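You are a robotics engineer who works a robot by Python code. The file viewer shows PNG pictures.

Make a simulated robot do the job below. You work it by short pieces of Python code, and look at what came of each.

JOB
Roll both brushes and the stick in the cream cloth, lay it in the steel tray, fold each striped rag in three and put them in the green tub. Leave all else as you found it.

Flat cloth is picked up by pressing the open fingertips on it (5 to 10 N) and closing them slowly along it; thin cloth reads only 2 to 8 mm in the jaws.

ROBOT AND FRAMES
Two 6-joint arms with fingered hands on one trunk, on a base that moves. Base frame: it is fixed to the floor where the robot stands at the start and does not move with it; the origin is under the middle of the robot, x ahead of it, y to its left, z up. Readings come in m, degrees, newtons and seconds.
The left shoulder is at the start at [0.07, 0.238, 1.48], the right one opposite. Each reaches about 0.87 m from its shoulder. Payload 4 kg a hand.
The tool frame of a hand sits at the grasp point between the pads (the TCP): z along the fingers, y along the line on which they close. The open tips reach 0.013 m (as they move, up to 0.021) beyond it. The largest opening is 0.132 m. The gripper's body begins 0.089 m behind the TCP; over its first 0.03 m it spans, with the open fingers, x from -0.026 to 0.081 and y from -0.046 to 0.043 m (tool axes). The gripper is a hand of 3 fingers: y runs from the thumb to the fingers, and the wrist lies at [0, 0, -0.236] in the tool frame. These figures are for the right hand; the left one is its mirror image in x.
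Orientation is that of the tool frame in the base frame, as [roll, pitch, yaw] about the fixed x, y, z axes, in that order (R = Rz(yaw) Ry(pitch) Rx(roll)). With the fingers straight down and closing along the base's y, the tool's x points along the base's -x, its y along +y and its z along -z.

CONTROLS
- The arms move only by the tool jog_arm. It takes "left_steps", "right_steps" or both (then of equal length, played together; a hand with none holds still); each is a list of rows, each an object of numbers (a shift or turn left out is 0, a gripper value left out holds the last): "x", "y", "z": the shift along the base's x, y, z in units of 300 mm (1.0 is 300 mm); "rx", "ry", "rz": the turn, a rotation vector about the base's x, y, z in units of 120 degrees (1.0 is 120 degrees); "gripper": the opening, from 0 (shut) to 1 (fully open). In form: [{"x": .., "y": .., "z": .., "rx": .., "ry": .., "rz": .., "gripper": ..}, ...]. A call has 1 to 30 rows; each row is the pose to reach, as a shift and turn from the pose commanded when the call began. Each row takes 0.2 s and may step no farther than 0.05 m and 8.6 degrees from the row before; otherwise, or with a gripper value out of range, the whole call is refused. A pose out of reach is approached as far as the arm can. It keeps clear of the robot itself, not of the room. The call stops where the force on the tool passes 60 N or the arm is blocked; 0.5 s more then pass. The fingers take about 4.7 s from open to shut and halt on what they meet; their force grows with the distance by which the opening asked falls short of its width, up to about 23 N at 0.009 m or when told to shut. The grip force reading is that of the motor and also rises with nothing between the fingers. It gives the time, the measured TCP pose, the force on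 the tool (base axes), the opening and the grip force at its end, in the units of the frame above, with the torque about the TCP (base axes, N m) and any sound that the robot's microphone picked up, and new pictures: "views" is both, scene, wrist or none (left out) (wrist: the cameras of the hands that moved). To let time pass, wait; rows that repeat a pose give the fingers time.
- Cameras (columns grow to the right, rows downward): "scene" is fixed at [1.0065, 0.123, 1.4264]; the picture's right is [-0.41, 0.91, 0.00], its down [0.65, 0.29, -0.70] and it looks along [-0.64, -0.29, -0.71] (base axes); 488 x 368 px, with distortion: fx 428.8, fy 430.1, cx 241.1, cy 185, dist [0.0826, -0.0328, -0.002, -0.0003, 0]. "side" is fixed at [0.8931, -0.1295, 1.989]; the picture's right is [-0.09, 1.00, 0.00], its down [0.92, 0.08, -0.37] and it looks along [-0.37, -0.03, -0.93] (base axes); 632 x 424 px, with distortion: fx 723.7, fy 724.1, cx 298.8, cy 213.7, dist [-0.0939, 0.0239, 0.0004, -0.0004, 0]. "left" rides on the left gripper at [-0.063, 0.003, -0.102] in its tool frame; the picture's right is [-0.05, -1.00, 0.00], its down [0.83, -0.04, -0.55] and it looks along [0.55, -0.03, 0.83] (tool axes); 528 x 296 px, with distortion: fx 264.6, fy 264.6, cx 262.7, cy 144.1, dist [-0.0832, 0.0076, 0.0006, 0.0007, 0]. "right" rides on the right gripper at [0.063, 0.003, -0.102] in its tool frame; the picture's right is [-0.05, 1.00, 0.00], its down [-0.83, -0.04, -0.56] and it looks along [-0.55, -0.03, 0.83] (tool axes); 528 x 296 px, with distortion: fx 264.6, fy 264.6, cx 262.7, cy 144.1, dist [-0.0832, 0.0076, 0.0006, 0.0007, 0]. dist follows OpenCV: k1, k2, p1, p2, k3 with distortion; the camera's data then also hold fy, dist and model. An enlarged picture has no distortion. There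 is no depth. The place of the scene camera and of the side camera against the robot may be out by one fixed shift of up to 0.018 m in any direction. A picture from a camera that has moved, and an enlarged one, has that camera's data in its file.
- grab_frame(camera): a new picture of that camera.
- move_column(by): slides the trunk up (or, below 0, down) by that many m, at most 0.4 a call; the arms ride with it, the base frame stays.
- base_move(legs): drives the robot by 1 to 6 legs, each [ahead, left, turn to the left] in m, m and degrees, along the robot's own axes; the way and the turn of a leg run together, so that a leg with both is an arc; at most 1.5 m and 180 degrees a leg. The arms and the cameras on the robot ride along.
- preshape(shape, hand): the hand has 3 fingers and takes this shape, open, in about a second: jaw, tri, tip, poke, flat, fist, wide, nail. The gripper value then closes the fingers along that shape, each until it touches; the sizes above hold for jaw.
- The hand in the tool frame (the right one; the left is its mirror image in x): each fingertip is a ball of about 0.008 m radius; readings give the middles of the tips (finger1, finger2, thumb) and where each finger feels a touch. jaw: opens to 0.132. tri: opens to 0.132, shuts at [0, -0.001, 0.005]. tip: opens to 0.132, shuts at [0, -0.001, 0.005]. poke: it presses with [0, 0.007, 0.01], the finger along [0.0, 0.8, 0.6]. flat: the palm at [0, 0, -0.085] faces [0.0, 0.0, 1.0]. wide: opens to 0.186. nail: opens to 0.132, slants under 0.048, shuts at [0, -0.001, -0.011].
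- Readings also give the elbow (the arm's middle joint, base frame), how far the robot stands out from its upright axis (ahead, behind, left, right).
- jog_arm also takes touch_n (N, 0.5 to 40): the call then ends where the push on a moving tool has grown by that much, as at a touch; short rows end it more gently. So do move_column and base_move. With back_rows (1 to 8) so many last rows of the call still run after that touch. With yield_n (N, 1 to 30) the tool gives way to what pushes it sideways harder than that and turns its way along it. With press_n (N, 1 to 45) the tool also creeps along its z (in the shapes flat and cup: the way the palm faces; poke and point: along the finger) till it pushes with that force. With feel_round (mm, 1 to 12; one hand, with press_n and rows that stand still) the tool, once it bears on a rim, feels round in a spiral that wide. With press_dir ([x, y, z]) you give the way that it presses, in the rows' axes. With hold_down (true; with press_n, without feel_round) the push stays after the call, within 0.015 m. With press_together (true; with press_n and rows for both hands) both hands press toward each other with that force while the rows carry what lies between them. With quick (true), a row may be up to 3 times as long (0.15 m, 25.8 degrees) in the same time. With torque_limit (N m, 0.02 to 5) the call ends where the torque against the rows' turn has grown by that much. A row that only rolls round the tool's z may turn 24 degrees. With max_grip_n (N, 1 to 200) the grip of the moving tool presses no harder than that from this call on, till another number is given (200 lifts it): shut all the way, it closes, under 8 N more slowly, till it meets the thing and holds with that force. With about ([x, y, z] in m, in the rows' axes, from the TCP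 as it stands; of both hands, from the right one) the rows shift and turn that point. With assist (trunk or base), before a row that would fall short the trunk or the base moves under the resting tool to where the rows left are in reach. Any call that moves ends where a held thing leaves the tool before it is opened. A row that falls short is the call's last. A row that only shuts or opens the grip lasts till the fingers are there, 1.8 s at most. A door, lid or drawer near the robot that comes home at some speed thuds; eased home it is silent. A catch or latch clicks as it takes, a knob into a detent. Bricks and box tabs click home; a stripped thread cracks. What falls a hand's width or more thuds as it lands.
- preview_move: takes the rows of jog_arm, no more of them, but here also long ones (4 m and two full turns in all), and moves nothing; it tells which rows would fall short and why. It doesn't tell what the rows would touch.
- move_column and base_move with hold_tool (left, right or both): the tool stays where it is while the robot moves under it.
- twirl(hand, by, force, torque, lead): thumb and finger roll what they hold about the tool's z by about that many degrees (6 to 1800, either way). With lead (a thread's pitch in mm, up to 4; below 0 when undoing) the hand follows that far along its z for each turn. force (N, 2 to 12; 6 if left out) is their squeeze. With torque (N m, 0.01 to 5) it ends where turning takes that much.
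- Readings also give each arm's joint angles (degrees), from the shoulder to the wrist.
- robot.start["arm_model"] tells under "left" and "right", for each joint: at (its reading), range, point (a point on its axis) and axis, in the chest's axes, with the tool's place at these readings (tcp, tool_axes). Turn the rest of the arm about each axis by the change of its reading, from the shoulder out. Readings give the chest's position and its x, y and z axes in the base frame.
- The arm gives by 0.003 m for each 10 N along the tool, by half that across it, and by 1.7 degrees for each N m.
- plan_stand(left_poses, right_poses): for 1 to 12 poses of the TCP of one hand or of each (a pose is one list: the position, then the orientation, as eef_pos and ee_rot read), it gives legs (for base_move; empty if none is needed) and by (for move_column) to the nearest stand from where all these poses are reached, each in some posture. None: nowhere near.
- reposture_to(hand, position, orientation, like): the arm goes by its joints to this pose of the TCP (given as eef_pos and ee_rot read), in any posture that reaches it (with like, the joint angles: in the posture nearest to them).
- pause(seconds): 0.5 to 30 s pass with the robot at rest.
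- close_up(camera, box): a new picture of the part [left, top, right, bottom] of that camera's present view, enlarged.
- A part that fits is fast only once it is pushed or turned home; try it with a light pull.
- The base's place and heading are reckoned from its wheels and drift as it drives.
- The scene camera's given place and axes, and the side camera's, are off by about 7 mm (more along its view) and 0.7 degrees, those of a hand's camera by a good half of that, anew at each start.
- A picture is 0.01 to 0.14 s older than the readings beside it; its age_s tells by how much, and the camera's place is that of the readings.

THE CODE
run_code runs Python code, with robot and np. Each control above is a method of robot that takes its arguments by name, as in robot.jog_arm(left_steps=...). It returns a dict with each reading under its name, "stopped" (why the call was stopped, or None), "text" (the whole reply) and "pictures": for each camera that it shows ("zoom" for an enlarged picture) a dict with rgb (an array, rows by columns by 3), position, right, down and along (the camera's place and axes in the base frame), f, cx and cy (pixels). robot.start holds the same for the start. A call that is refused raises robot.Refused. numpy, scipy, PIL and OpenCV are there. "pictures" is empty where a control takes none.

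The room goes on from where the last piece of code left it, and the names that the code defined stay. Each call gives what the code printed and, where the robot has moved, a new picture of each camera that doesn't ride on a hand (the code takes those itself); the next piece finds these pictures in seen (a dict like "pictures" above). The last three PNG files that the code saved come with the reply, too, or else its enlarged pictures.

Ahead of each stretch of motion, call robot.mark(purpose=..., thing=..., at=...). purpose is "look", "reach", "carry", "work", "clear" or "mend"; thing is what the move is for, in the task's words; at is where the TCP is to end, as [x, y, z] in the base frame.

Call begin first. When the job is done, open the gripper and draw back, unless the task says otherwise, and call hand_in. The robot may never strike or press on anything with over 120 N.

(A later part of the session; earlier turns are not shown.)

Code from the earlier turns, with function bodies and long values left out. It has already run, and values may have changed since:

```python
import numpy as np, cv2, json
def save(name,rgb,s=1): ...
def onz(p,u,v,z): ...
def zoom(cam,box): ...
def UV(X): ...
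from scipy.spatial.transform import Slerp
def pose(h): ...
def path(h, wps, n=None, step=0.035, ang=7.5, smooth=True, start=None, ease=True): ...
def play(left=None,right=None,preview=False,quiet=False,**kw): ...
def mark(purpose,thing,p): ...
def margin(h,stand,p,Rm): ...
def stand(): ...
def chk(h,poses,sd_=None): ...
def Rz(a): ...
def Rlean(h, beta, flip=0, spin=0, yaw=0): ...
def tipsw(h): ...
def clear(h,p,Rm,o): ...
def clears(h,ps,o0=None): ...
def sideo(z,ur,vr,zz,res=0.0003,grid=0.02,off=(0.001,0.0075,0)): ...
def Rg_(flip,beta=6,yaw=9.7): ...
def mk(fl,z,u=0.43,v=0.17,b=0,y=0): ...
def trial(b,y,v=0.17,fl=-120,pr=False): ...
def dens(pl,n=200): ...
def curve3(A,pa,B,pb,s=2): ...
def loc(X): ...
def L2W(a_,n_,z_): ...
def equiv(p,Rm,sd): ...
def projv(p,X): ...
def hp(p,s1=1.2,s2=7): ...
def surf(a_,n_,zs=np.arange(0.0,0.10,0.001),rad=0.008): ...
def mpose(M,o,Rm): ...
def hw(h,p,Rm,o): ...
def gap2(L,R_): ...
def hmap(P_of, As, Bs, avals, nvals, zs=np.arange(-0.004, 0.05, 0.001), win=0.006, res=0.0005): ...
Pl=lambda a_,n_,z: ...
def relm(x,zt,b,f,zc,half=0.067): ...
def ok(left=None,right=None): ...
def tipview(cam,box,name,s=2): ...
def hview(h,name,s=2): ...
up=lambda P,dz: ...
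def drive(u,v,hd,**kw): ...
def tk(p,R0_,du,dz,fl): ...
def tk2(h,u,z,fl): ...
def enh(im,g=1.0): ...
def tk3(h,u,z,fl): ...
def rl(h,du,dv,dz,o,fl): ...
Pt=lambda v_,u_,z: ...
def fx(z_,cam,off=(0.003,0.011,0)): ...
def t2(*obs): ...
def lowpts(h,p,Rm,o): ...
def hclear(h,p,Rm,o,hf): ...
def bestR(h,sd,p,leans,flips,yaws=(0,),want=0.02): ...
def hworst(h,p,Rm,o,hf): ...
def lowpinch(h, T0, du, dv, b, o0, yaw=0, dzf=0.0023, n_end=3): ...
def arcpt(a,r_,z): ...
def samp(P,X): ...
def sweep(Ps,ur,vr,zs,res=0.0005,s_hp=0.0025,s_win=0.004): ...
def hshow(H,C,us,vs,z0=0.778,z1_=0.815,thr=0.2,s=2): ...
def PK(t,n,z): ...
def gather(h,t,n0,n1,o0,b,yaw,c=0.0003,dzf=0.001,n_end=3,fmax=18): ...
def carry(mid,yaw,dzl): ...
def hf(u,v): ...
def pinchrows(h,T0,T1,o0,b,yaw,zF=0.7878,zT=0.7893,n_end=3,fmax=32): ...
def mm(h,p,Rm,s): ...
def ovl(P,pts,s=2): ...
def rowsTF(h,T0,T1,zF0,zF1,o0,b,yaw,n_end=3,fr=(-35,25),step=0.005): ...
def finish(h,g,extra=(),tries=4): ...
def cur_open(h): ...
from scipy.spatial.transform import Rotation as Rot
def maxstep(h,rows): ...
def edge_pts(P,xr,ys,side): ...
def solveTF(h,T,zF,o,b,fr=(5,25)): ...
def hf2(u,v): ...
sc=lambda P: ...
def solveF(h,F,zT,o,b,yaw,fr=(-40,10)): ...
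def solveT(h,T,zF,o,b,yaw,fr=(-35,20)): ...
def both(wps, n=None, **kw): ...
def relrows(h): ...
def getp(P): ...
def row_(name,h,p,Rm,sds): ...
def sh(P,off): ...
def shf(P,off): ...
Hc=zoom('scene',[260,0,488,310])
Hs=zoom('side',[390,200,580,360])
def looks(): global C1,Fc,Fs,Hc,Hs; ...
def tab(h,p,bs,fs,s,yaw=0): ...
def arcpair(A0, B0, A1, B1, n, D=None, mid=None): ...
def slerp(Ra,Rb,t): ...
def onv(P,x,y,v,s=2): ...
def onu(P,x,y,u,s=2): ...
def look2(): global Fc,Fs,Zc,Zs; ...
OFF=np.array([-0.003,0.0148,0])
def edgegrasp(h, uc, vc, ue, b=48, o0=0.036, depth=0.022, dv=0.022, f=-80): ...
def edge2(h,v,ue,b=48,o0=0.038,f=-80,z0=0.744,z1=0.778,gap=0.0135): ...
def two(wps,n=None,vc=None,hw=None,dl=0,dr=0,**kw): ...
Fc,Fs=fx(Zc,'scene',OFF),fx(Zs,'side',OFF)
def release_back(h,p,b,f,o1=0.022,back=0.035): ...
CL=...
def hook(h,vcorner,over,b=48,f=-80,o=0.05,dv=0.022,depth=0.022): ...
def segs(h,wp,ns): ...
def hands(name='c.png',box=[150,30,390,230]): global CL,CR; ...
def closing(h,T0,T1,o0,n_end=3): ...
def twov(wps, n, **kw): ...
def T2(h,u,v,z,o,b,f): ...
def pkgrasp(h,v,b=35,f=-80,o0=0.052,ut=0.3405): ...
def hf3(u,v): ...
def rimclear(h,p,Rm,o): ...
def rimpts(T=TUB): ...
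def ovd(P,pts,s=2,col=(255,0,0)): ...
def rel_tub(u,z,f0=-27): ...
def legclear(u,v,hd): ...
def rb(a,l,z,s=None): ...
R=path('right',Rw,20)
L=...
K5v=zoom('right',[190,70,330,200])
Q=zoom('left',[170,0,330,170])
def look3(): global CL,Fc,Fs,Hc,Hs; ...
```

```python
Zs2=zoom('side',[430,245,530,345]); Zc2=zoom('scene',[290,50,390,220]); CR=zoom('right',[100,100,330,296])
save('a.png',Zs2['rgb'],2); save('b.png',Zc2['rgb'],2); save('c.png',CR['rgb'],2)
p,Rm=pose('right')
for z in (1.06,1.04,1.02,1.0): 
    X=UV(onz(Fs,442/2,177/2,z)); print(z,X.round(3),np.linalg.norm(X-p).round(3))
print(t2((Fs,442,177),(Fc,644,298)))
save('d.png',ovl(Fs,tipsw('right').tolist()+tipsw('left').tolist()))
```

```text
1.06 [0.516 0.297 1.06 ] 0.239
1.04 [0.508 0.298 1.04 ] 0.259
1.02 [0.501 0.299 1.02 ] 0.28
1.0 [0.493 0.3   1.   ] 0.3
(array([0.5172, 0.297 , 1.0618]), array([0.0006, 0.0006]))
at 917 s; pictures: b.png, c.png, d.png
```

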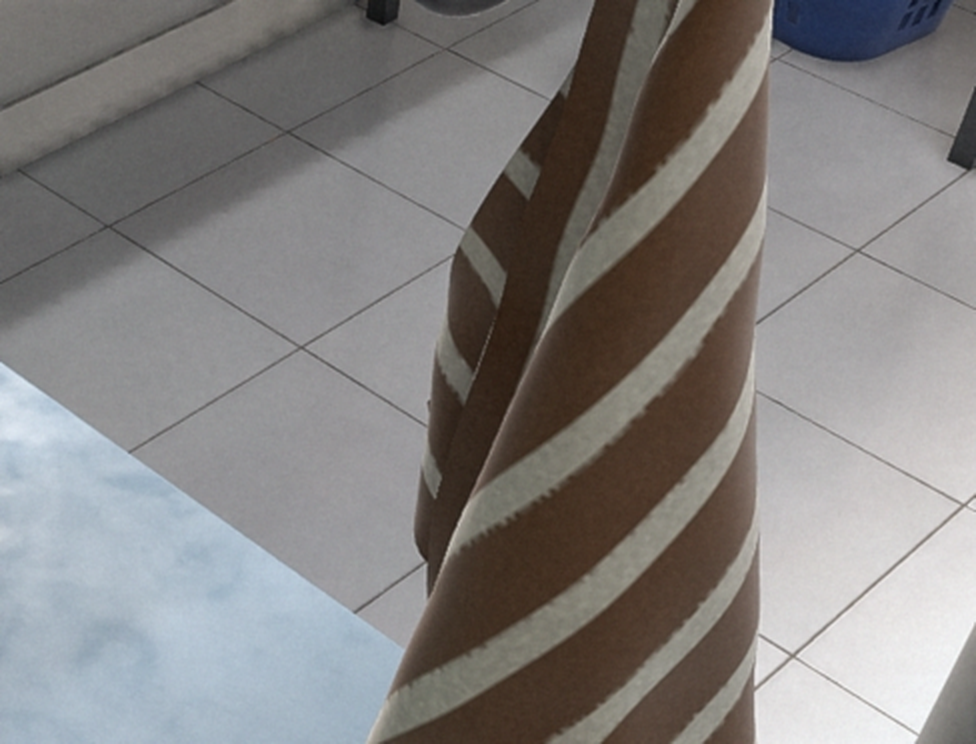

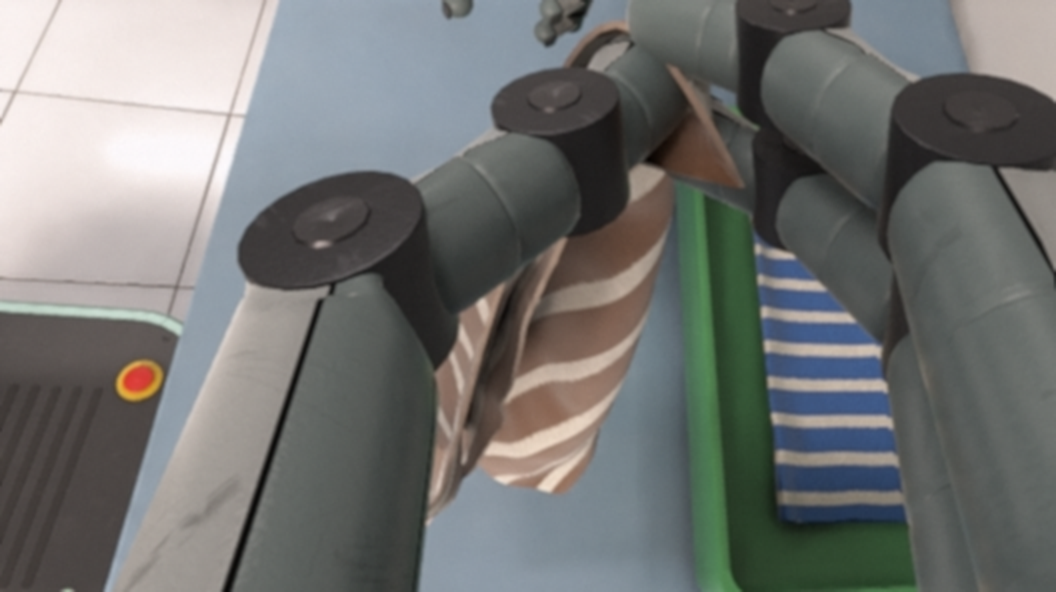

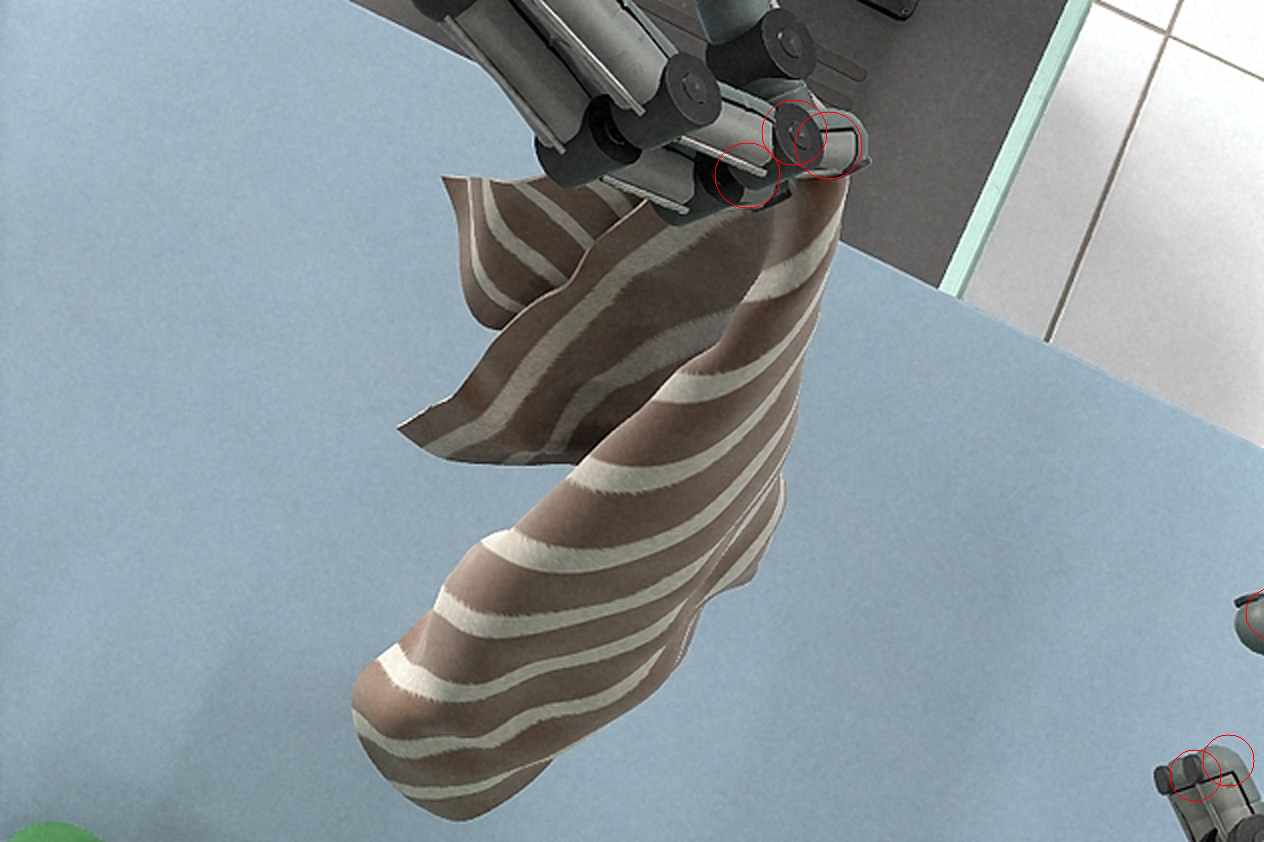

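```python
import itertools,time
t0=time.time()
rel=np.array([-0.032,-0.046,-0.228])
res=[]
for tz in (1.34,1.2):
  S=(0,0,0,tz)
  for psi in (-45,-60,-75,-90):
    for a in (0.6,0.68,0.76,0.84):
      for l in (-0.12,-0.06,0.0):
        pr=np.array([a,l,1.28]); mr=max((margin('right',S,pr,Rz(psi)@Rlean('right',b,-20)),b) for b in (65,80))
        if mr[0]<-0.01: continue
        pl=pr+Rz(psi)@rel
        for mis in (0,20,35):
            th=130+psi-mis
            ml=max((margin('left',S,pl,Rz(th)@Rlean('left',b,0)),b) for b in (85,100))
            res.append((round(min(mr[0],ml[0]),3),tz,psi,a,l,mis,mr[1],ml[1]))
for mis in (0,20,35):
    for tz in (1.34,1.2):
        print(sorted([x for x in res if x[5]==mis and x[1]==tz],reverse=True)[:4])
print(time.time()-t0)
```

```text
[(np.float64(0.001), 1.34, -75, 0.84, -0.06, 0, 80, 85), (np.float64(-0.005), 1.34, -60, 0.84, -0.06, 0, 80, 100), (np.float64(-0.009), 1.34, -60, 0.84, 0.0, 0, 80, 100), (np.float64(-0.02), 1.34, -75, 0.84, -0.12, 0, 80, 85)]
[(np.float64(0.022), 1.2, -90, 0.84, -0.12, 0, 80, 85), (np.float64(-0.006), 1.2, -90, 0.84, -0.06, 0, 65, 85), (np.float64(-0.008), 1.2, -75, 0.84, 0.0, 0, 65, 100), (np.float64(-0.012), 1.2, -75, 0.84, -0.06, 0, 80, 100)]
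[(np.float64(0.024), 1.34, -60, 0.84, 0.0, 20, 80, 85), (np.float64(0.012), 1.34, -60, 0.84, -0.06, 20, 80, 85), (np.float64(0.001), 1.34, -45, 0.84, 0.0, 20, 80, 100), (np.float64(0.001), 1.34, -75, 0.76, -0.12, 20, 80, 100)]
[(np.float64(0.038), 1.2, -60, 0.84, 0.0, 20, 80, 85), (np.float64(0.024), 1.2, -75, 0.84, -0.06, 20, 80, 85), (np.float64(0.013), 1.2, -75, 0.84, -0.12, 20, 80, 85), (np.float64(-0.002), 1.2, -60, 0.84, -0.06, 20, 80, 100)]
[(np.float64(0.021), 1.34, -45, 0.84, 0.0, 35, 80, 85), (np.float64(0.019), 1.34, -60, 0.76, -0.06, 35, 80, 100), (np.float64(0.007), 1.34, -45, 0.84, -0.06, 35, 80, 85), (np.float64(-0.002), 1.34, -75, 0.76, -0.12, 35, 80, 85)]
[(np.float64(0.032), 1.2, -60, 0.84, 0.0, 35, 80, 85), (np.float64(0.031), 1.2, -75, 0.76, -0.12, 35, 80, 85), (np.float64(0.025), 1.2, -60, 0.84, -0.06, 35, 80, 85), (np.float64(0.014), 1.2, -45, 0.84, 0.0, 35, 80, 100)]
0.04306650161743164
at 917 s; pictures: none, as the robot has not moved
```

```python
res=[]
for tz in (1.34,1.25):
  S=(0,0,0,tz)
  for psi in (-45,-52,-60,-68,-75):
    for a in (0.72,0.76,0.80,0.84):
      for l in np.arange(-0.14,0.03,0.02):
       for z in (1.29,1.34):
        pr=np.array([a,l,z]); mr=max((margin('right',S,pr,Rz(psi)@Rlean('right',b,-20)),b) for b in (65,75,85))
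        if mr[0]<0.0: continue
        pl=pr+Rz(psi)@rel
        for mis in (20,30,40):
            th=130+psi-mis
            ml=max((margin('left',S,pl,Rz(th)@Rlean('left',b,0)),b) for b in (80,90,100))
            res.append((round(float(min(mr[0],ml[0])),3),tz,psi,a,round(float(l),2),z,mis,mr[1],ml[1]))
for tz in (1.34,1.25):
  for mis in (20,30,40):
    for a in (0.72,0.76,0.80,0.84):
        print(sorted([x for x in res if x[6]==mis and x[1]==tz and x[3]==a],reverse=True)[:2])
```

```text
[(-0.05, 1.34, -75, 0.72, -0.14, 1.29, 20, 85, 100), (-0.054, 1.34, -75, 0.72, -0.12, 1.34, 20, 85, 100)]
[(0.0, 1.34, -75, 0.76, -0.1, 1.29, 20, 85, 100), (-0.003, 1.34, -75, 0.76, -0.12, 1.29, 20, 85, 100)]
[(0.021, 1.34, -75, 0.8, -0.08, 1.34, 20, 85, 90), (0.02, 1.34, -75, 0.8, -0.1, 1.34, 20, 85, 90)]
[(0.04, 1.34, -60, 0.84, 0.0, 1.34, 20, 85, 90), (0.035, 1.34, -60, 0.84, 0.0, 1.29, 20, 85, 80)]
[(-0.008, 1.34, -75, 0.72, -0.14, 1.29, 30, 85, 100), (-0.01, 1.34, -75, 0.72, -0.12, 1.34, 30, 85, 100)]
[(0.017, 1.34, -75, 0.76, -0.12, 1.29, 30, 85, 80), (0.015, 1.34, -68, 0.76, -0.08, 1.29, 30, 85, 90)]
[(0.034, 1.34, -68, 0.8, -0.08, 1.34, 30, 85, 80), (0.033, 1.34, -52, 0.8, 0.02, 1.34, 30, 85, 100)]
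[(0.038, 1.34, -52, 0.84, 0.0, 1.34, 30, 85, 80), (0.034, 1.34, -52, 0.84, 0.02, 1.34, 30, 85, 80)]
[(0.015, 1.34, -68, 0.72, -0.1, 1.29, 40, 85, 100), (0.012, 1.34, -75, 0.72, -0.14, 1.29, 40, 85, 80)]
[(0.03, 1.34, -60, 0.76, -0.06, 1.29, 40, 85, 90), (0.03, 1.34, -68, 0.76, -0.1, 1.34, 40, 85, 80)]
[(0.049, 1.34, -52, 0.8, 0.0, 1.34, 40, 85, 80), (0.044, 1.34, -45, 0.8, 0.02, 1.29, 40, 85, 90)]
[(0.026, 1.34, -45, 0.84, -0.02, 1.34, 40, 75, 80), (0.025, 1.34, -52, 0.84, 0.02, 1.34, 40, 85, 80)]
[(-0.054, 1.25, -75, 0.72, -0.1, 1.34, 20, 85, 100), (-0.062, 1.25, -68, 0.72, -0.06, 1.34, 20, 85, 100)]
[(0.0, 1.25, -75, 0.76, -0.08, 1.29, 20, 85, 100), (-0.004, 1.25, -75, 0.76, -0.08, 1.34, 20, 85, 100)]
[(0.028, 1.25, -75, 0.8, -0.08, 1.34, 20, 85, 80), (0.027, 1.25, -75, 0.8, -0.08, 1.29, 20, 85, 90)]
[(0.046, 1.25, -68, 0.84, -0.04, 1.34, 20, 85, 80), (0.04, 1.25, -60, 0.84, 0.0, 1.34, 20, 85, 80)]
[(-0.008, 1.25, -68, 0.72, -0.06, 1.34, 30, 85, 90), (-0.008, 1.25, -75, 0.72, -0.1, 1.34, 30, 85, 90)]
[(0.024, 1.25, -75, 0.76, -0.1, 1.34, 30, 85, 80), (0.024, 1.25, -75, 0.76, -0.1, 1.29, 30, 85, 100)]
[(0.048, 1.25, -68, 0.8, -0.06, 1.34, 30, 85, 80), (0.04, 1.25, -60, 0.8, -0.02, 1.34, 30, 85, 80)]
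[(0.046, 1.25, -60, 0.84, -0.04, 1.34, 30, 85, 80), (0.044, 1.25, -60, 0.84, -0.02, 1.34, 30, 85, 80)]
[(0.022, 1.25, -75, 0.72, -0.12, 1.29, 40, 85, 100), (0.018, 1.25, -75, 0.72, -0.12, 1.34, 40, 85, 80)]
[(0.046, 1.25, -68, 0.76, -0.08, 1.34, 40, 85, 80), (0.038, 1.25, -60, 0.76, -0.04, 1.34, 40, 85, 80)]
[(0.057, 1.25, -52, 0.8, 0.0, 1.34, 40, 85, 80), (0.056, 1.25, -60, 0.8, -0.04, 1.34, 40, 85, 80)]
[(0.035, 1.25, -52, 0.84, -0.06, 1.34, 40, 85, 80), (0.034, 1.25, -52, 0.84, 0.0, 1.29, 40, 85, 80)]
at 917 s; pictures: none, as the robot has not moved
```

```python
S=stand(); print(np.round(S,3))
for psi,b,a,l in [(-66,75,0.80,-0.06),(-68,80,0.80,-0.06),(-62,80,0.80,-0.04),(-62,80,0.82,-0.04),(-68,80,0.81,-0.07)]:
    pr=np.array([S[0]+a,S[1]+l,1.33]); Rr=Rz(psi)@Rlean('right',b,-20); az=np.degrees(np.arctan2(Rr[1,2],Rr[0,2]))
    pl=pr+Rz(az-81)@rel
    print(psi,b,a,l,'az',round(az),mm('right',pr,Rr,S),pl.round(3))
    for mis in (20,30,40):
        th=az+49-mis
        print('    ',mis,round(th),[mm('left',pl,Rz(th)@Rlean('left',bb,0),S) for bb in (85,95,105,115)],[mm('left',pl-0.08*(Rz(th)@Rlean('left',bb,0))[:,2],Rz(th)@Rlean('left',bb,0),S) for bb in (85,100)])
```

```text
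[ 0.028  0.418 -0.8    1.34 ]
-66 75 0.8 -0.06 az 19   27a [0.773 0.365 1.102]
     20 48 [' -17a', ' -11a', '   0a', '  -4f'] [' -16a', '  -6a']
     30 38 ['  25a', '  30a', '   7f', ' -21f'] ['  47a', '  49a']
     40 28 ['  19f', '   3f', ' -18f', ' -44f'] ['  62f', '  25f']
-68 80 0.8 -0.06 az 19   21a [0.773 0.365 1.102]
     20 48 [' -16a', ' -10a', '   1a', '  -4f'] [' -14a', '  -6a']
     30 38 ['  26a', '  30f', '   7f', ' -22f'] ['  49a', '  50a']
     40 28 ['  18f', '   3f', ' -19f', ' -45f'] ['  61f', '  24f']
-62 80 0.8 -0.04 az 25   29a [0.772 0.379 1.102]
     20 54 [' -33a', ' -25a', ' -14a', '   5a'] [' -39a', ' -23a']
     30 44 ['  11a', '  16a', '  23f', '  -7f'] ['  28a', '  30a']
     40 34 ['  39f', '  22f', '  -0f', ' -28f'] ['  82a', '  49f']
-62 80 0.82 -0.04 az 25   42a [0.792 0.379 1.102]
     20 54 [' -17a', ' -10a', '   3a', '  -9f'] [' -27a', ' -15a']
     30 44 ['  25a', '  29f', '   5f', ' -24f'] ['  39a', '  42a']
     40 34 ['  20f', '   4f', ' -18f', ' -45f'] ['  69f', '  31f']
-68 80 0.81 -0.07 az 19   37a [0.783 0.355 1.102]
     20 48 [' -15a', '  -8a', '   4a', ' -15f'] [' -17a', '  -7a']
     30 38 ['  27a', '  19f', '  -4f', ' -32f'] ['  45a', '  48a']
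     40 28 ['   8f', '  -8f', ' -29f', ' -55f'] ['  51f', '  15f']
at 917 s; pictures: none, as the robot has not moved
```

```python
pr=np.array([S[0]+0.80,S[1]-0.06,1.32]); Rr=Rz(-66)@Rlean('right',75,-20)
Rl=Rz(36)@Rlean('left',92,0); pl=pr+Rz(19-81)@rel
R=path('right',[(np.array([0.68,0.345,1.315]),Rz(-25)@Rlean('right',70,-20),0),(pr,Rr,0)],15)
L=path('left',[(np.array([0.63,0.53,1.07]),Rz(15)@Rlean('left',90,0),0.04/.132),(pl-0.10*Rl[:,2],Rl,0.04/.132)],15)
print(chk('right',R),chk('left',L),maxstep('right',R),maxstep('left',L))
mark('reach','brown striped rag',L[-1][0])
r=play(L,R)
CL=zoom('left',[130,0,400,200]); CR=zoom('right',[100,60,330,296]); Hc=zoom('scene',[100,100,400,368]); Fc=fx(Hc,'scene',OFF)
save('a.png',Hc['rgb'],2); save('b.png',CR['rgb'],2); save('c.png',CL['rgb'],2)
```

```text
(0.025, 'abd', 14) (0.066, 'abd', 14) (0.0222, 4.76) (0.0167, 2.92)
left uvz [0.7146 0.4455 1.0883] z [ 0.59 -0.81  0.04] y [0.81 0.59 0.  ] open 0.04 gf 0.1 F [3.1 0.2 3.7] q [24.1, -1.7, 0.0, 75.3, 84.1, -53.1, 9.9]
right uvz [0.8295 0.3582 1.319 ] z [ 0.92  0.31 -0.24] y [ 0.38 -0.86  0.34] open 0.0 gf 15.7 F [-1.7 -0.3 -1.9] q [53.8, -15.7, 0.0, 79.7, 4.8, -59.4, 56.4]
t 920.9 stopped None chest [0.03  0.418 1.34 ] base [0.1939, 0.3708, -24.3]
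  | left joints allow a turn about the tool's z of: [180.0, -160.0]
  | right joints allow a turn about the tool's z of: [110.0, -220.0]
at 921 s; pictures: scene, side, a.png, b.png, c.png
```

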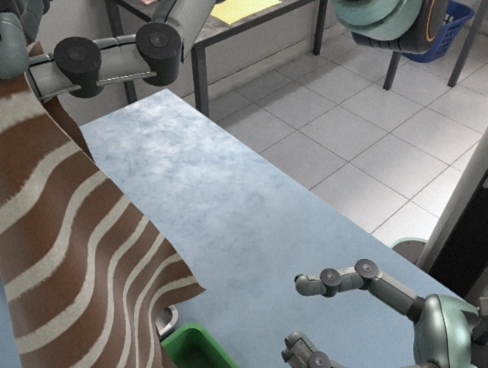

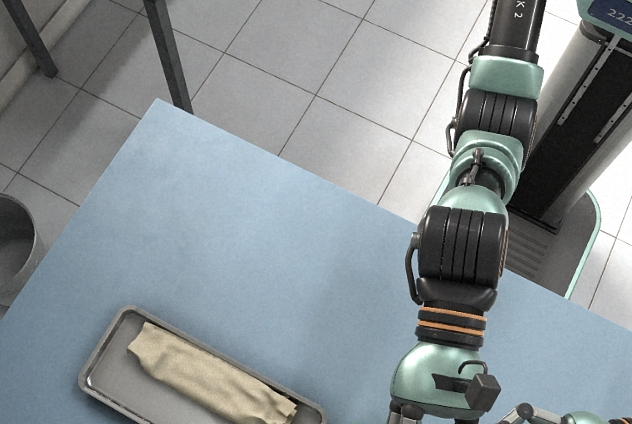

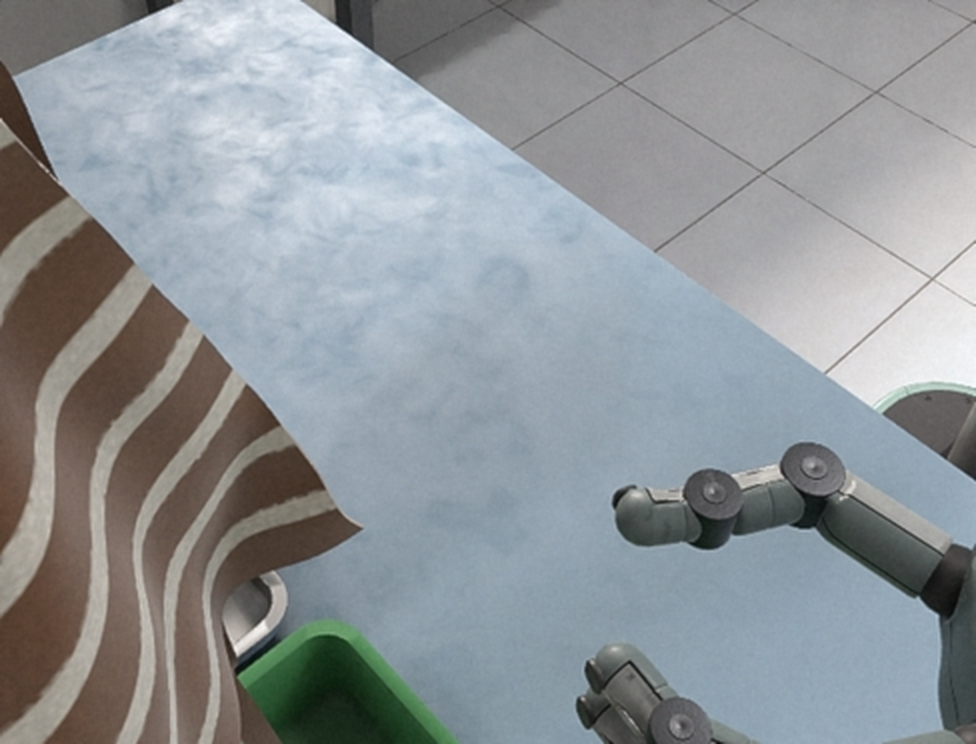

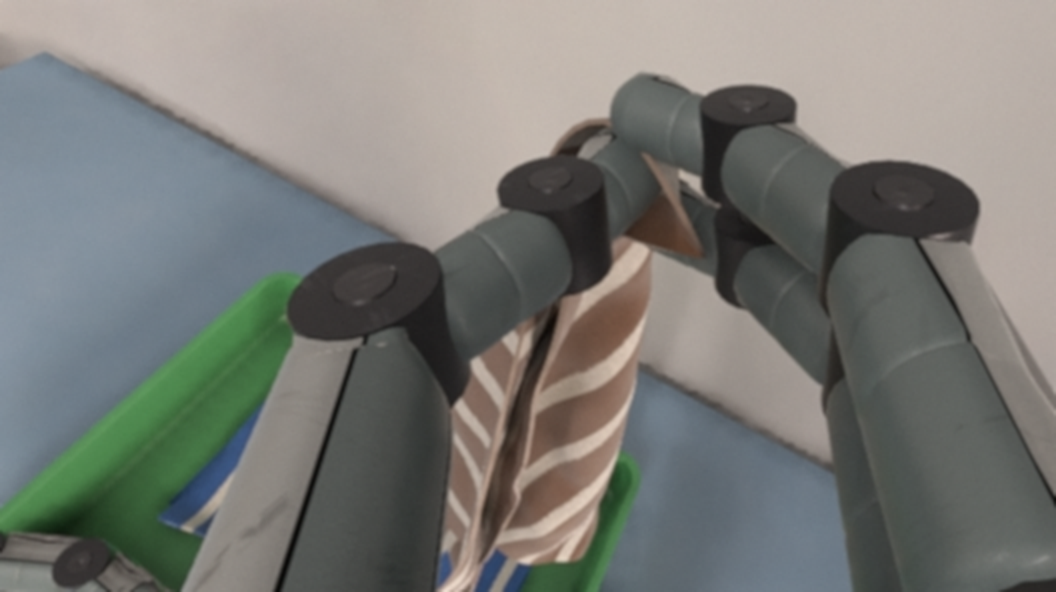

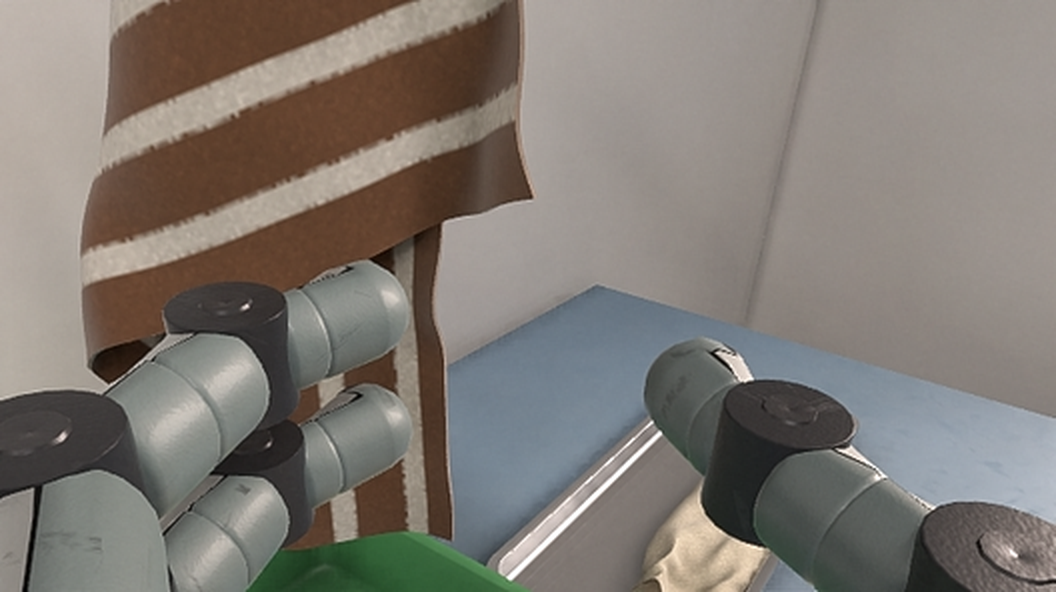

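```python
tp=tipsw('left'); print(tp.round(4))
save('a.png',ovl(Fc,tp.tolist()))
print('thumb',t2((Fc,641,517),(CL,697,390)))
print('K2',t2((Fc,362,528),(CL,533,197)))
print('s9 lower',t2((Fc,337,510),(CL,516,120)),'s9 upper',t2((Fc,325,488),(CL,518,83)))
E=[(362,528),(340,545),(310,558),(275,570),(245,582),(225,600),(222,630),(232,660)]
El=[(533,197),(480,212),(440,222),(380,255),(300,285),(200,320),(130,345),(92,362)]
```

```text
[[0.7404 0.4586 1.1002]
 [0.7406 0.4584 1.0763]
 [0.6933 0.425  1.0885]]
thumb (array([0.6942, 0.4227, 1.0878]), array([0.0006, 0.0006]))
K2 (array([0.7644, 0.3725, 1.0977]), array([0.0006, 0.0006]))
s9 lower (array([0.7716, 0.3717, 1.1149]), array([0.0008, 0.0008])) s9 upper (array([0.7729, 0.3688, 1.1232]), array([0.0002, 0.0002]))
at 921 s; pictures: a.png
```

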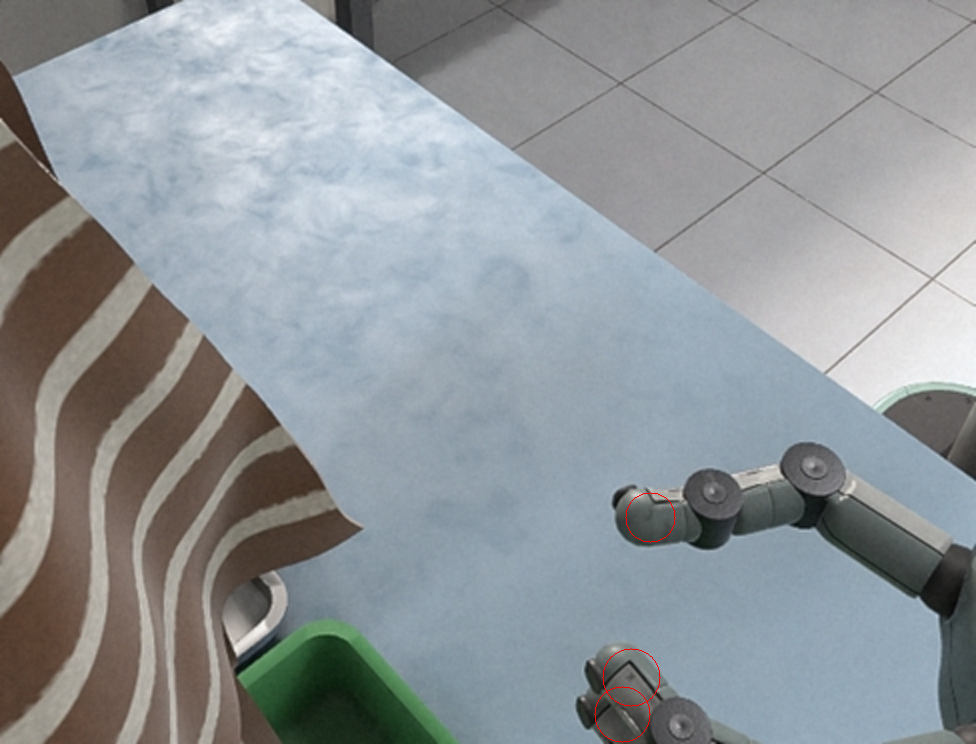

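```python
print(curve3(Fc,E,CL,El).round(4))
print(curve3(Fc,[(337,510),(300,522),(265,537),(235,553),(217,580),(213,620)],CL,[(516,120),(470,145),(410,170),(330,203),(230,238),(130,272),(85,286)]).round(4))
```

```text
[[0.7648 0.3729 1.0976 0.    ]
 [0.7724 0.3714 1.0944 0.    ]
 [0.7805 0.3668 1.0908 0.0002]
 [0.7897 0.3609 1.0868 0.0001]
 [0.7979 0.3562 1.0833 0.0001]
 [0.8053 0.3557 1.0804 0.0001]
 [0.8106 0.3612 1.0771 0.0002]
 [0.8133 0.3696 1.0741 0.0002]]
[[0.7721 0.3723 1.1145 0.0001]
 [0.7812 0.3661 1.1107 0.    ]
 [0.7905 0.361  1.1065 0.0001]
 [0.7989 0.3572 1.1027 0.    ]
 [0.8068 0.3586 1.0989 0.0002]
 [0.8141 0.3662 1.0946 0.0001]]
at 921 s; pictures: none, as the robot has not moved
```

```python
Rl=Rz(39)@Rlean('left',96,0); G0=np.array([0.789,0.3618,1.108]); pe=G0-0.0045*Rl[:,2]-0.005*Rl[:,1]
L=path('left',[(np.array([0.742,0.398,1.104]),Rl,0.036/.132),(pe,Rl,0.036/.132)],8)
print(chk('left',L),maxstep('left',L),pe.round(4))
mark('reach','brown striped rag',pe)
r=play(left=L)
CL=zoom('left',[170,30,370,220]); Hc=zoom('scene',[100,200,300,368]); Fc=fx(Hc,'scene',OFF)
save('a.png',Hc['rgb'],2); save('c.png',CL['rgb'],2)
```

```text
(0.027, 'far', 7) (0.0159, 1.37) [0.7823 0.3621 1.1075]
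left uvz [0.7825 0.3614 1.1067] z [ 0.63 -0.77  0.1 ] y [ 0.78  0.63 -0.  ] open 0.0344 gf 0.0 F [ 3.1 -0.2  3.6] q [39.0, -11.1, 0.0, 50.7, 89.5, -43.8, -5.8]
right uvz [0.8289 0.3579 1.319 ] z [ 0.92  0.31 -0.24] y [ 0.38 -0.86  0.34] open 0.0 gf 15.8 F [-2.  -0.6 -1.8] q [53.7, -15.8, 0.0, 79.9, 4.8, -59.4, 56.4]
t 923.1 stopped None chest [0.03  0.417 1.34 ] base [0.1939, 0.3708, -24.3]
  | left joints allow a turn about the tool's z of: [160.0, -180.0]
at 923 s; pictures: scene, side, a.png, c.png
```

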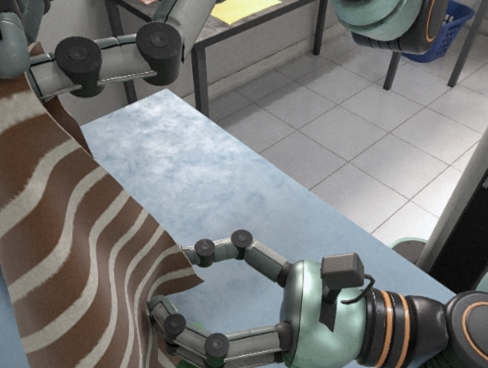

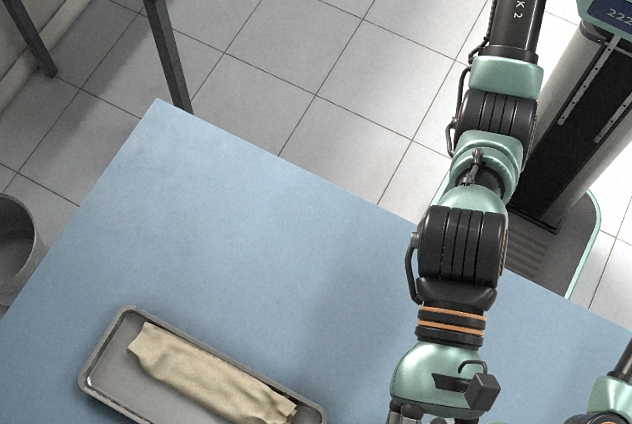

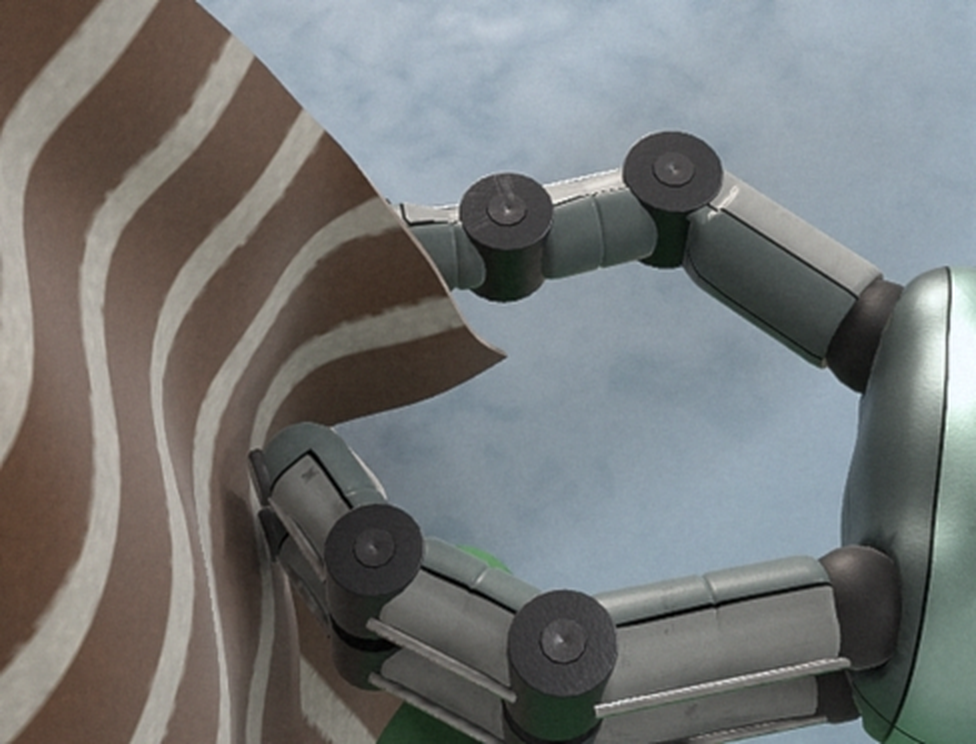

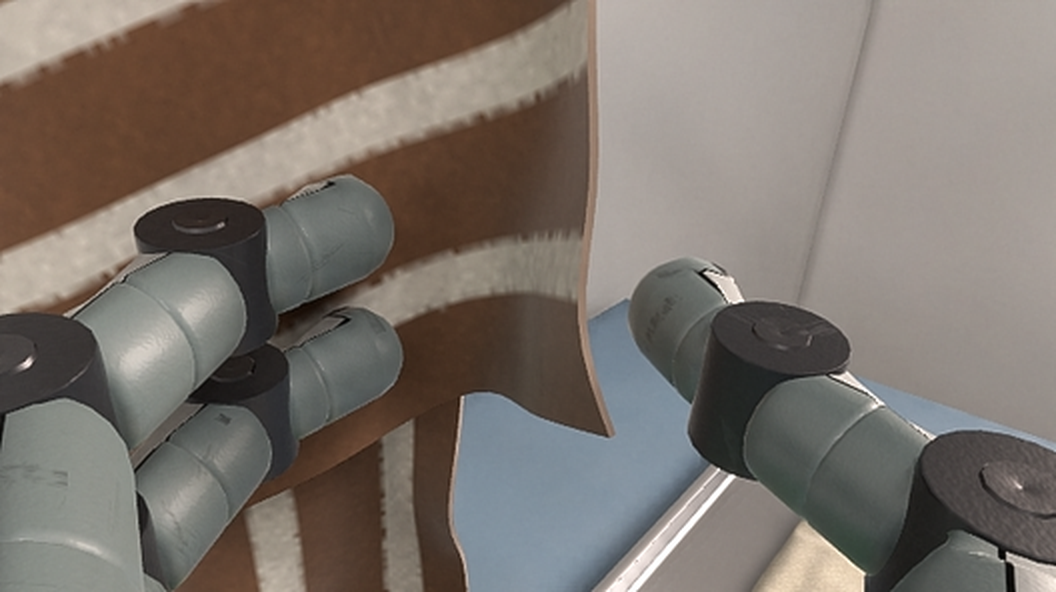

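```python
L=[(pe+Rl[:,1]*0.004*min(1,(i+1)/6),Rl,max(0,0.036-0.0056*(i+1))/.132) for i in range(9)]
r=play(left=L)
CL=zoom('left',[170,30,370,220]); Hc=zoom('scene',[100,200,300,368]); Fc=fx(Hc,'scene',OFF)
save('a.png',Hc['rgb'],2); save('c.png',CL['rgb'],2)
```

```text
left uvz [0.7861 0.3651 1.1078] z [ 0.62 -0.77  0.1 ] y [ 0.78  0.63 -0.  ] open 0.0 gf 15.6 F [3.5 0.1 4.6] q [39.9, -10.6, 0.0, 49.2, 91.3, -44.0, -7.2]
right uvz [0.8292 0.3579 1.3186] z [ 0.92  0.31 -0.24] y [ 0.38 -0.86  0.34] open 0.0 gf 16.2 F [-2.2 -0.7 -2.8] q [53.7, -15.7, 0.0, 79.8, 4.8, -59.5, 56.3]
t 930.1 stopped None chest [0.03  0.417 1.34 ] base [0.1939, 0.3708, -24.3]
  | left joints allow a turn about the tool's z of: [160.0, -180.0]
at 930 s; pictures: scene, side, a.png, c.png
```

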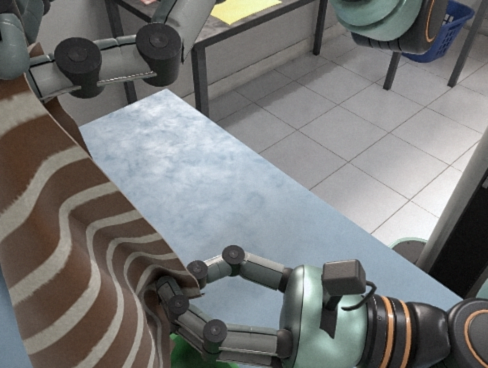

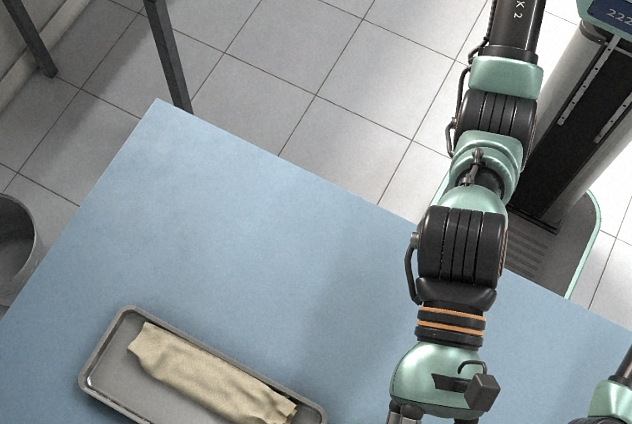

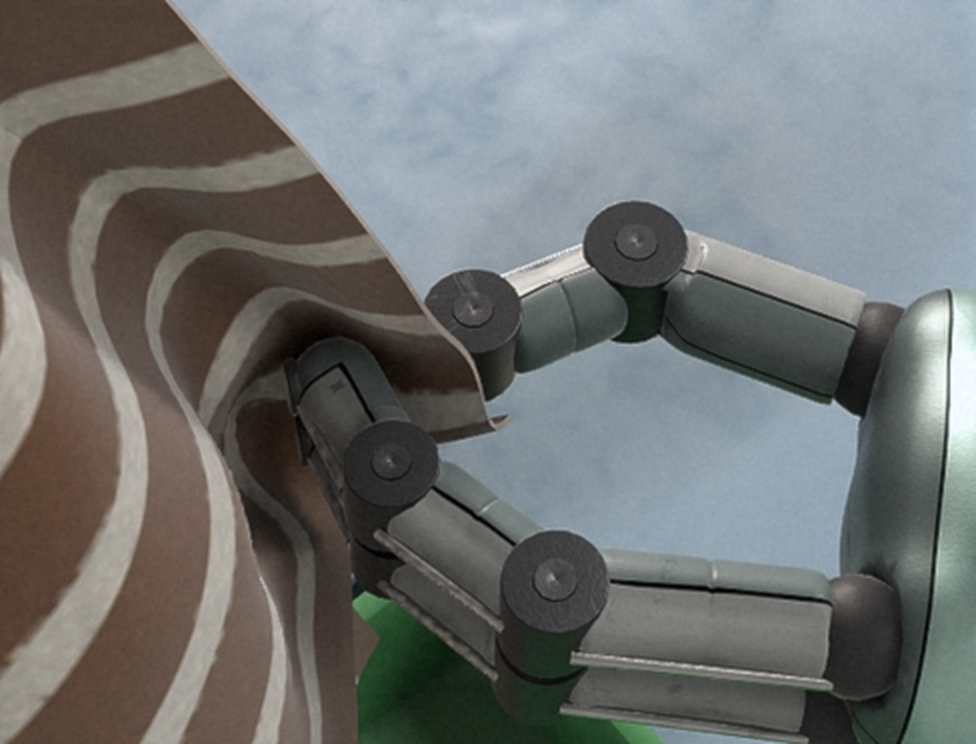

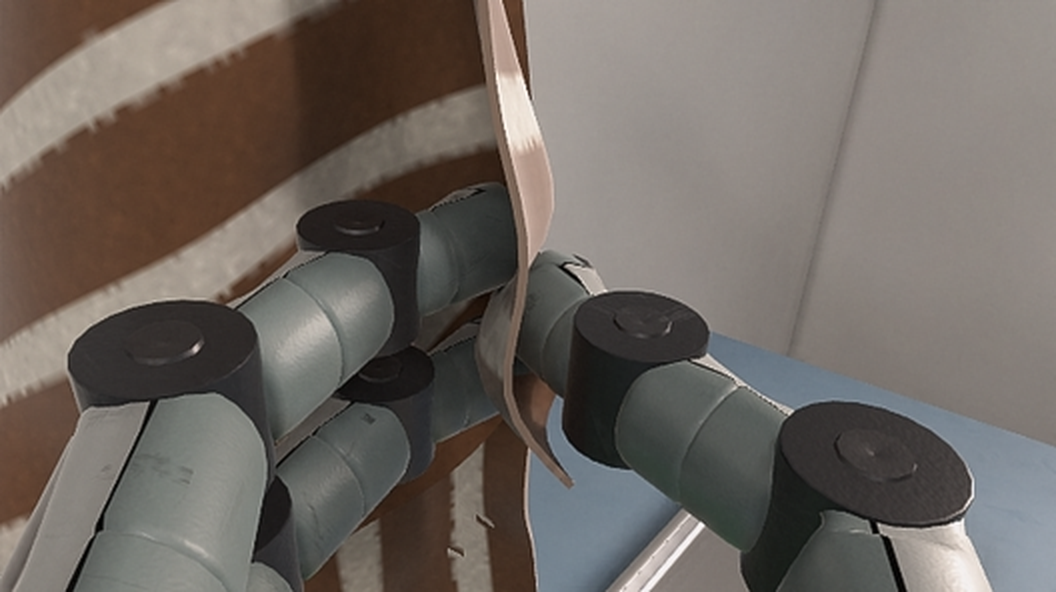

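```python
S=stand()
for u in (0.48,0.52,0.56): tab('left',[u,0.418+0.115,1.2],(50,58,66,74),(0,-10,-20,-30),S)
VC=0.418; HW=0.115
pL,RL_=pose('left'); pR,RR_=pose('right')
def spread(pL,RL_,pR,RR_,u,z,b,f,n,mid):
    A=arcpair(pL,pR,[u,VC+HW,z],[u,VC-HW,z],n,mid=mid)
    sl=Slerp([0,1],Rot.from_matrix([RL_,Rlean('left',b,f)])); sr=Slerp([0,1],Rot.from_matrix([RR_,Rlean('right',b,f)]))
    return [(a,sl(t).as_matrix(),0) for a,b_,t in A],[(b_,sr(t).as_matrix(),0) for a,b_,t in A]
L,R=spread(pL,RL_,pR,RR_,0.54,1.205,60,-15,16,[0,0,0.045])
print(chk('left',L),chk('right',R),maxstep('left',L),maxstep('right',R),[round(np.linalg.norm(a[0]-b[0]),3) for a,b in zip(L,R)])
print([mm('left',a[0],a[1],S) for a in L]); print([mm('right',a[0],a[1],S) for a in R])
```

```text
left [0.48  0.533 1.2  ]
    50   -2w   22w   22r   13r
    58   40w   33r   23r   15r
    66   44r   34r   27r   20r
    74   45r   39r   33r   28r
left [0.52  0.533 1.2  ]
    50   -9w   13w   39w   28r
    58   27w   48w   43r   33r
    66   58w   59r   48r   40r
    74   73r   65r   57r   51r
left [0.56  0.533 1.2  ]
    50  -10w   10w   34w   48r
    58   20w   39w   62w   55r
    66   47w   64w   77r   66r
    74   70w   83w   89r   81r
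(0.034, 'far', 0) (0.031, 'abd', 0) (0.0269, 4.13) (0.0284, 5.1) [np.float64(0.215), np.float64(0.214), np.float64(0.212), np.float64(0.211), np.float64(0.21), np.float64(0.21), np.float64(0.21), np.float64(0.211), np.float64(0.212), np.float64(0.214), np.float64(0.217), np.float64(0.22), np.float64(0.223), np.float64(0.226), np.float64(0.228), np.float64(0.23)]
['  34f', '  39a', '  45a', '  55a', '  68a', '  85a', ' 104a', ' 125a', ' 113r', ' 101r', '  91r', '  82r', '  75r', '  70r', '  65r', '  61w']
['  31a', '  42a', '  56a', '  75a', '  96a', ' 118a', ' 111w', '  99w', '  90w', '  82w', '  75w', '  70w', '  64w', '  60w', '  55w', '  52w']
at 930 s; pictures: none, as the robot has not moved
```

```python
L,R=spread(pL,RL_,pR,RR_,0.52,1.2,58,-15,17,[0,0,0.045])
print(chk('left',L),chk('right',R))
mark('work','brown striped rag',[0.52,0.418,1.2])
r=play(L,R)
look3(); hands(box=[100,40,430,296])
```

```text
(0.034, 'far', 0) (0.03, 'abd', 0)
left uvz [0.5182 0.5328 1.2004] z [ 0.14 -0.85 -0.51] y [ 0.96 -0.    0.26] open 0.0 gf 16.2 F [ 1.7 -1.   2.9] q [28.4, 22.9, 0.0, 114.9, 84.9, -99.3, 36.3]
right uvz [0.5195 0.3032 1.2005] z [ 0.15  0.85 -0.51] y [ 0.96 -0.01  0.26] open 0.0 gf 15.8 F [-1.4 -0.4  0.4] q [29.5, 19.2, 0.0, 114.1, 82.1, -101.6, 36.0]
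t 934.0 stopped None chest [0.029 0.417 1.34 ] base [0.1939, 0.3708, -24.3]
  | left joints allow a turn about the tool's z of: [200.0, -130.0]
  | right joints allow a turn about the tool's z of: [130.0, -200.0]
at 935 s; pictures: scene, side, a.png, b.png, c.png
```

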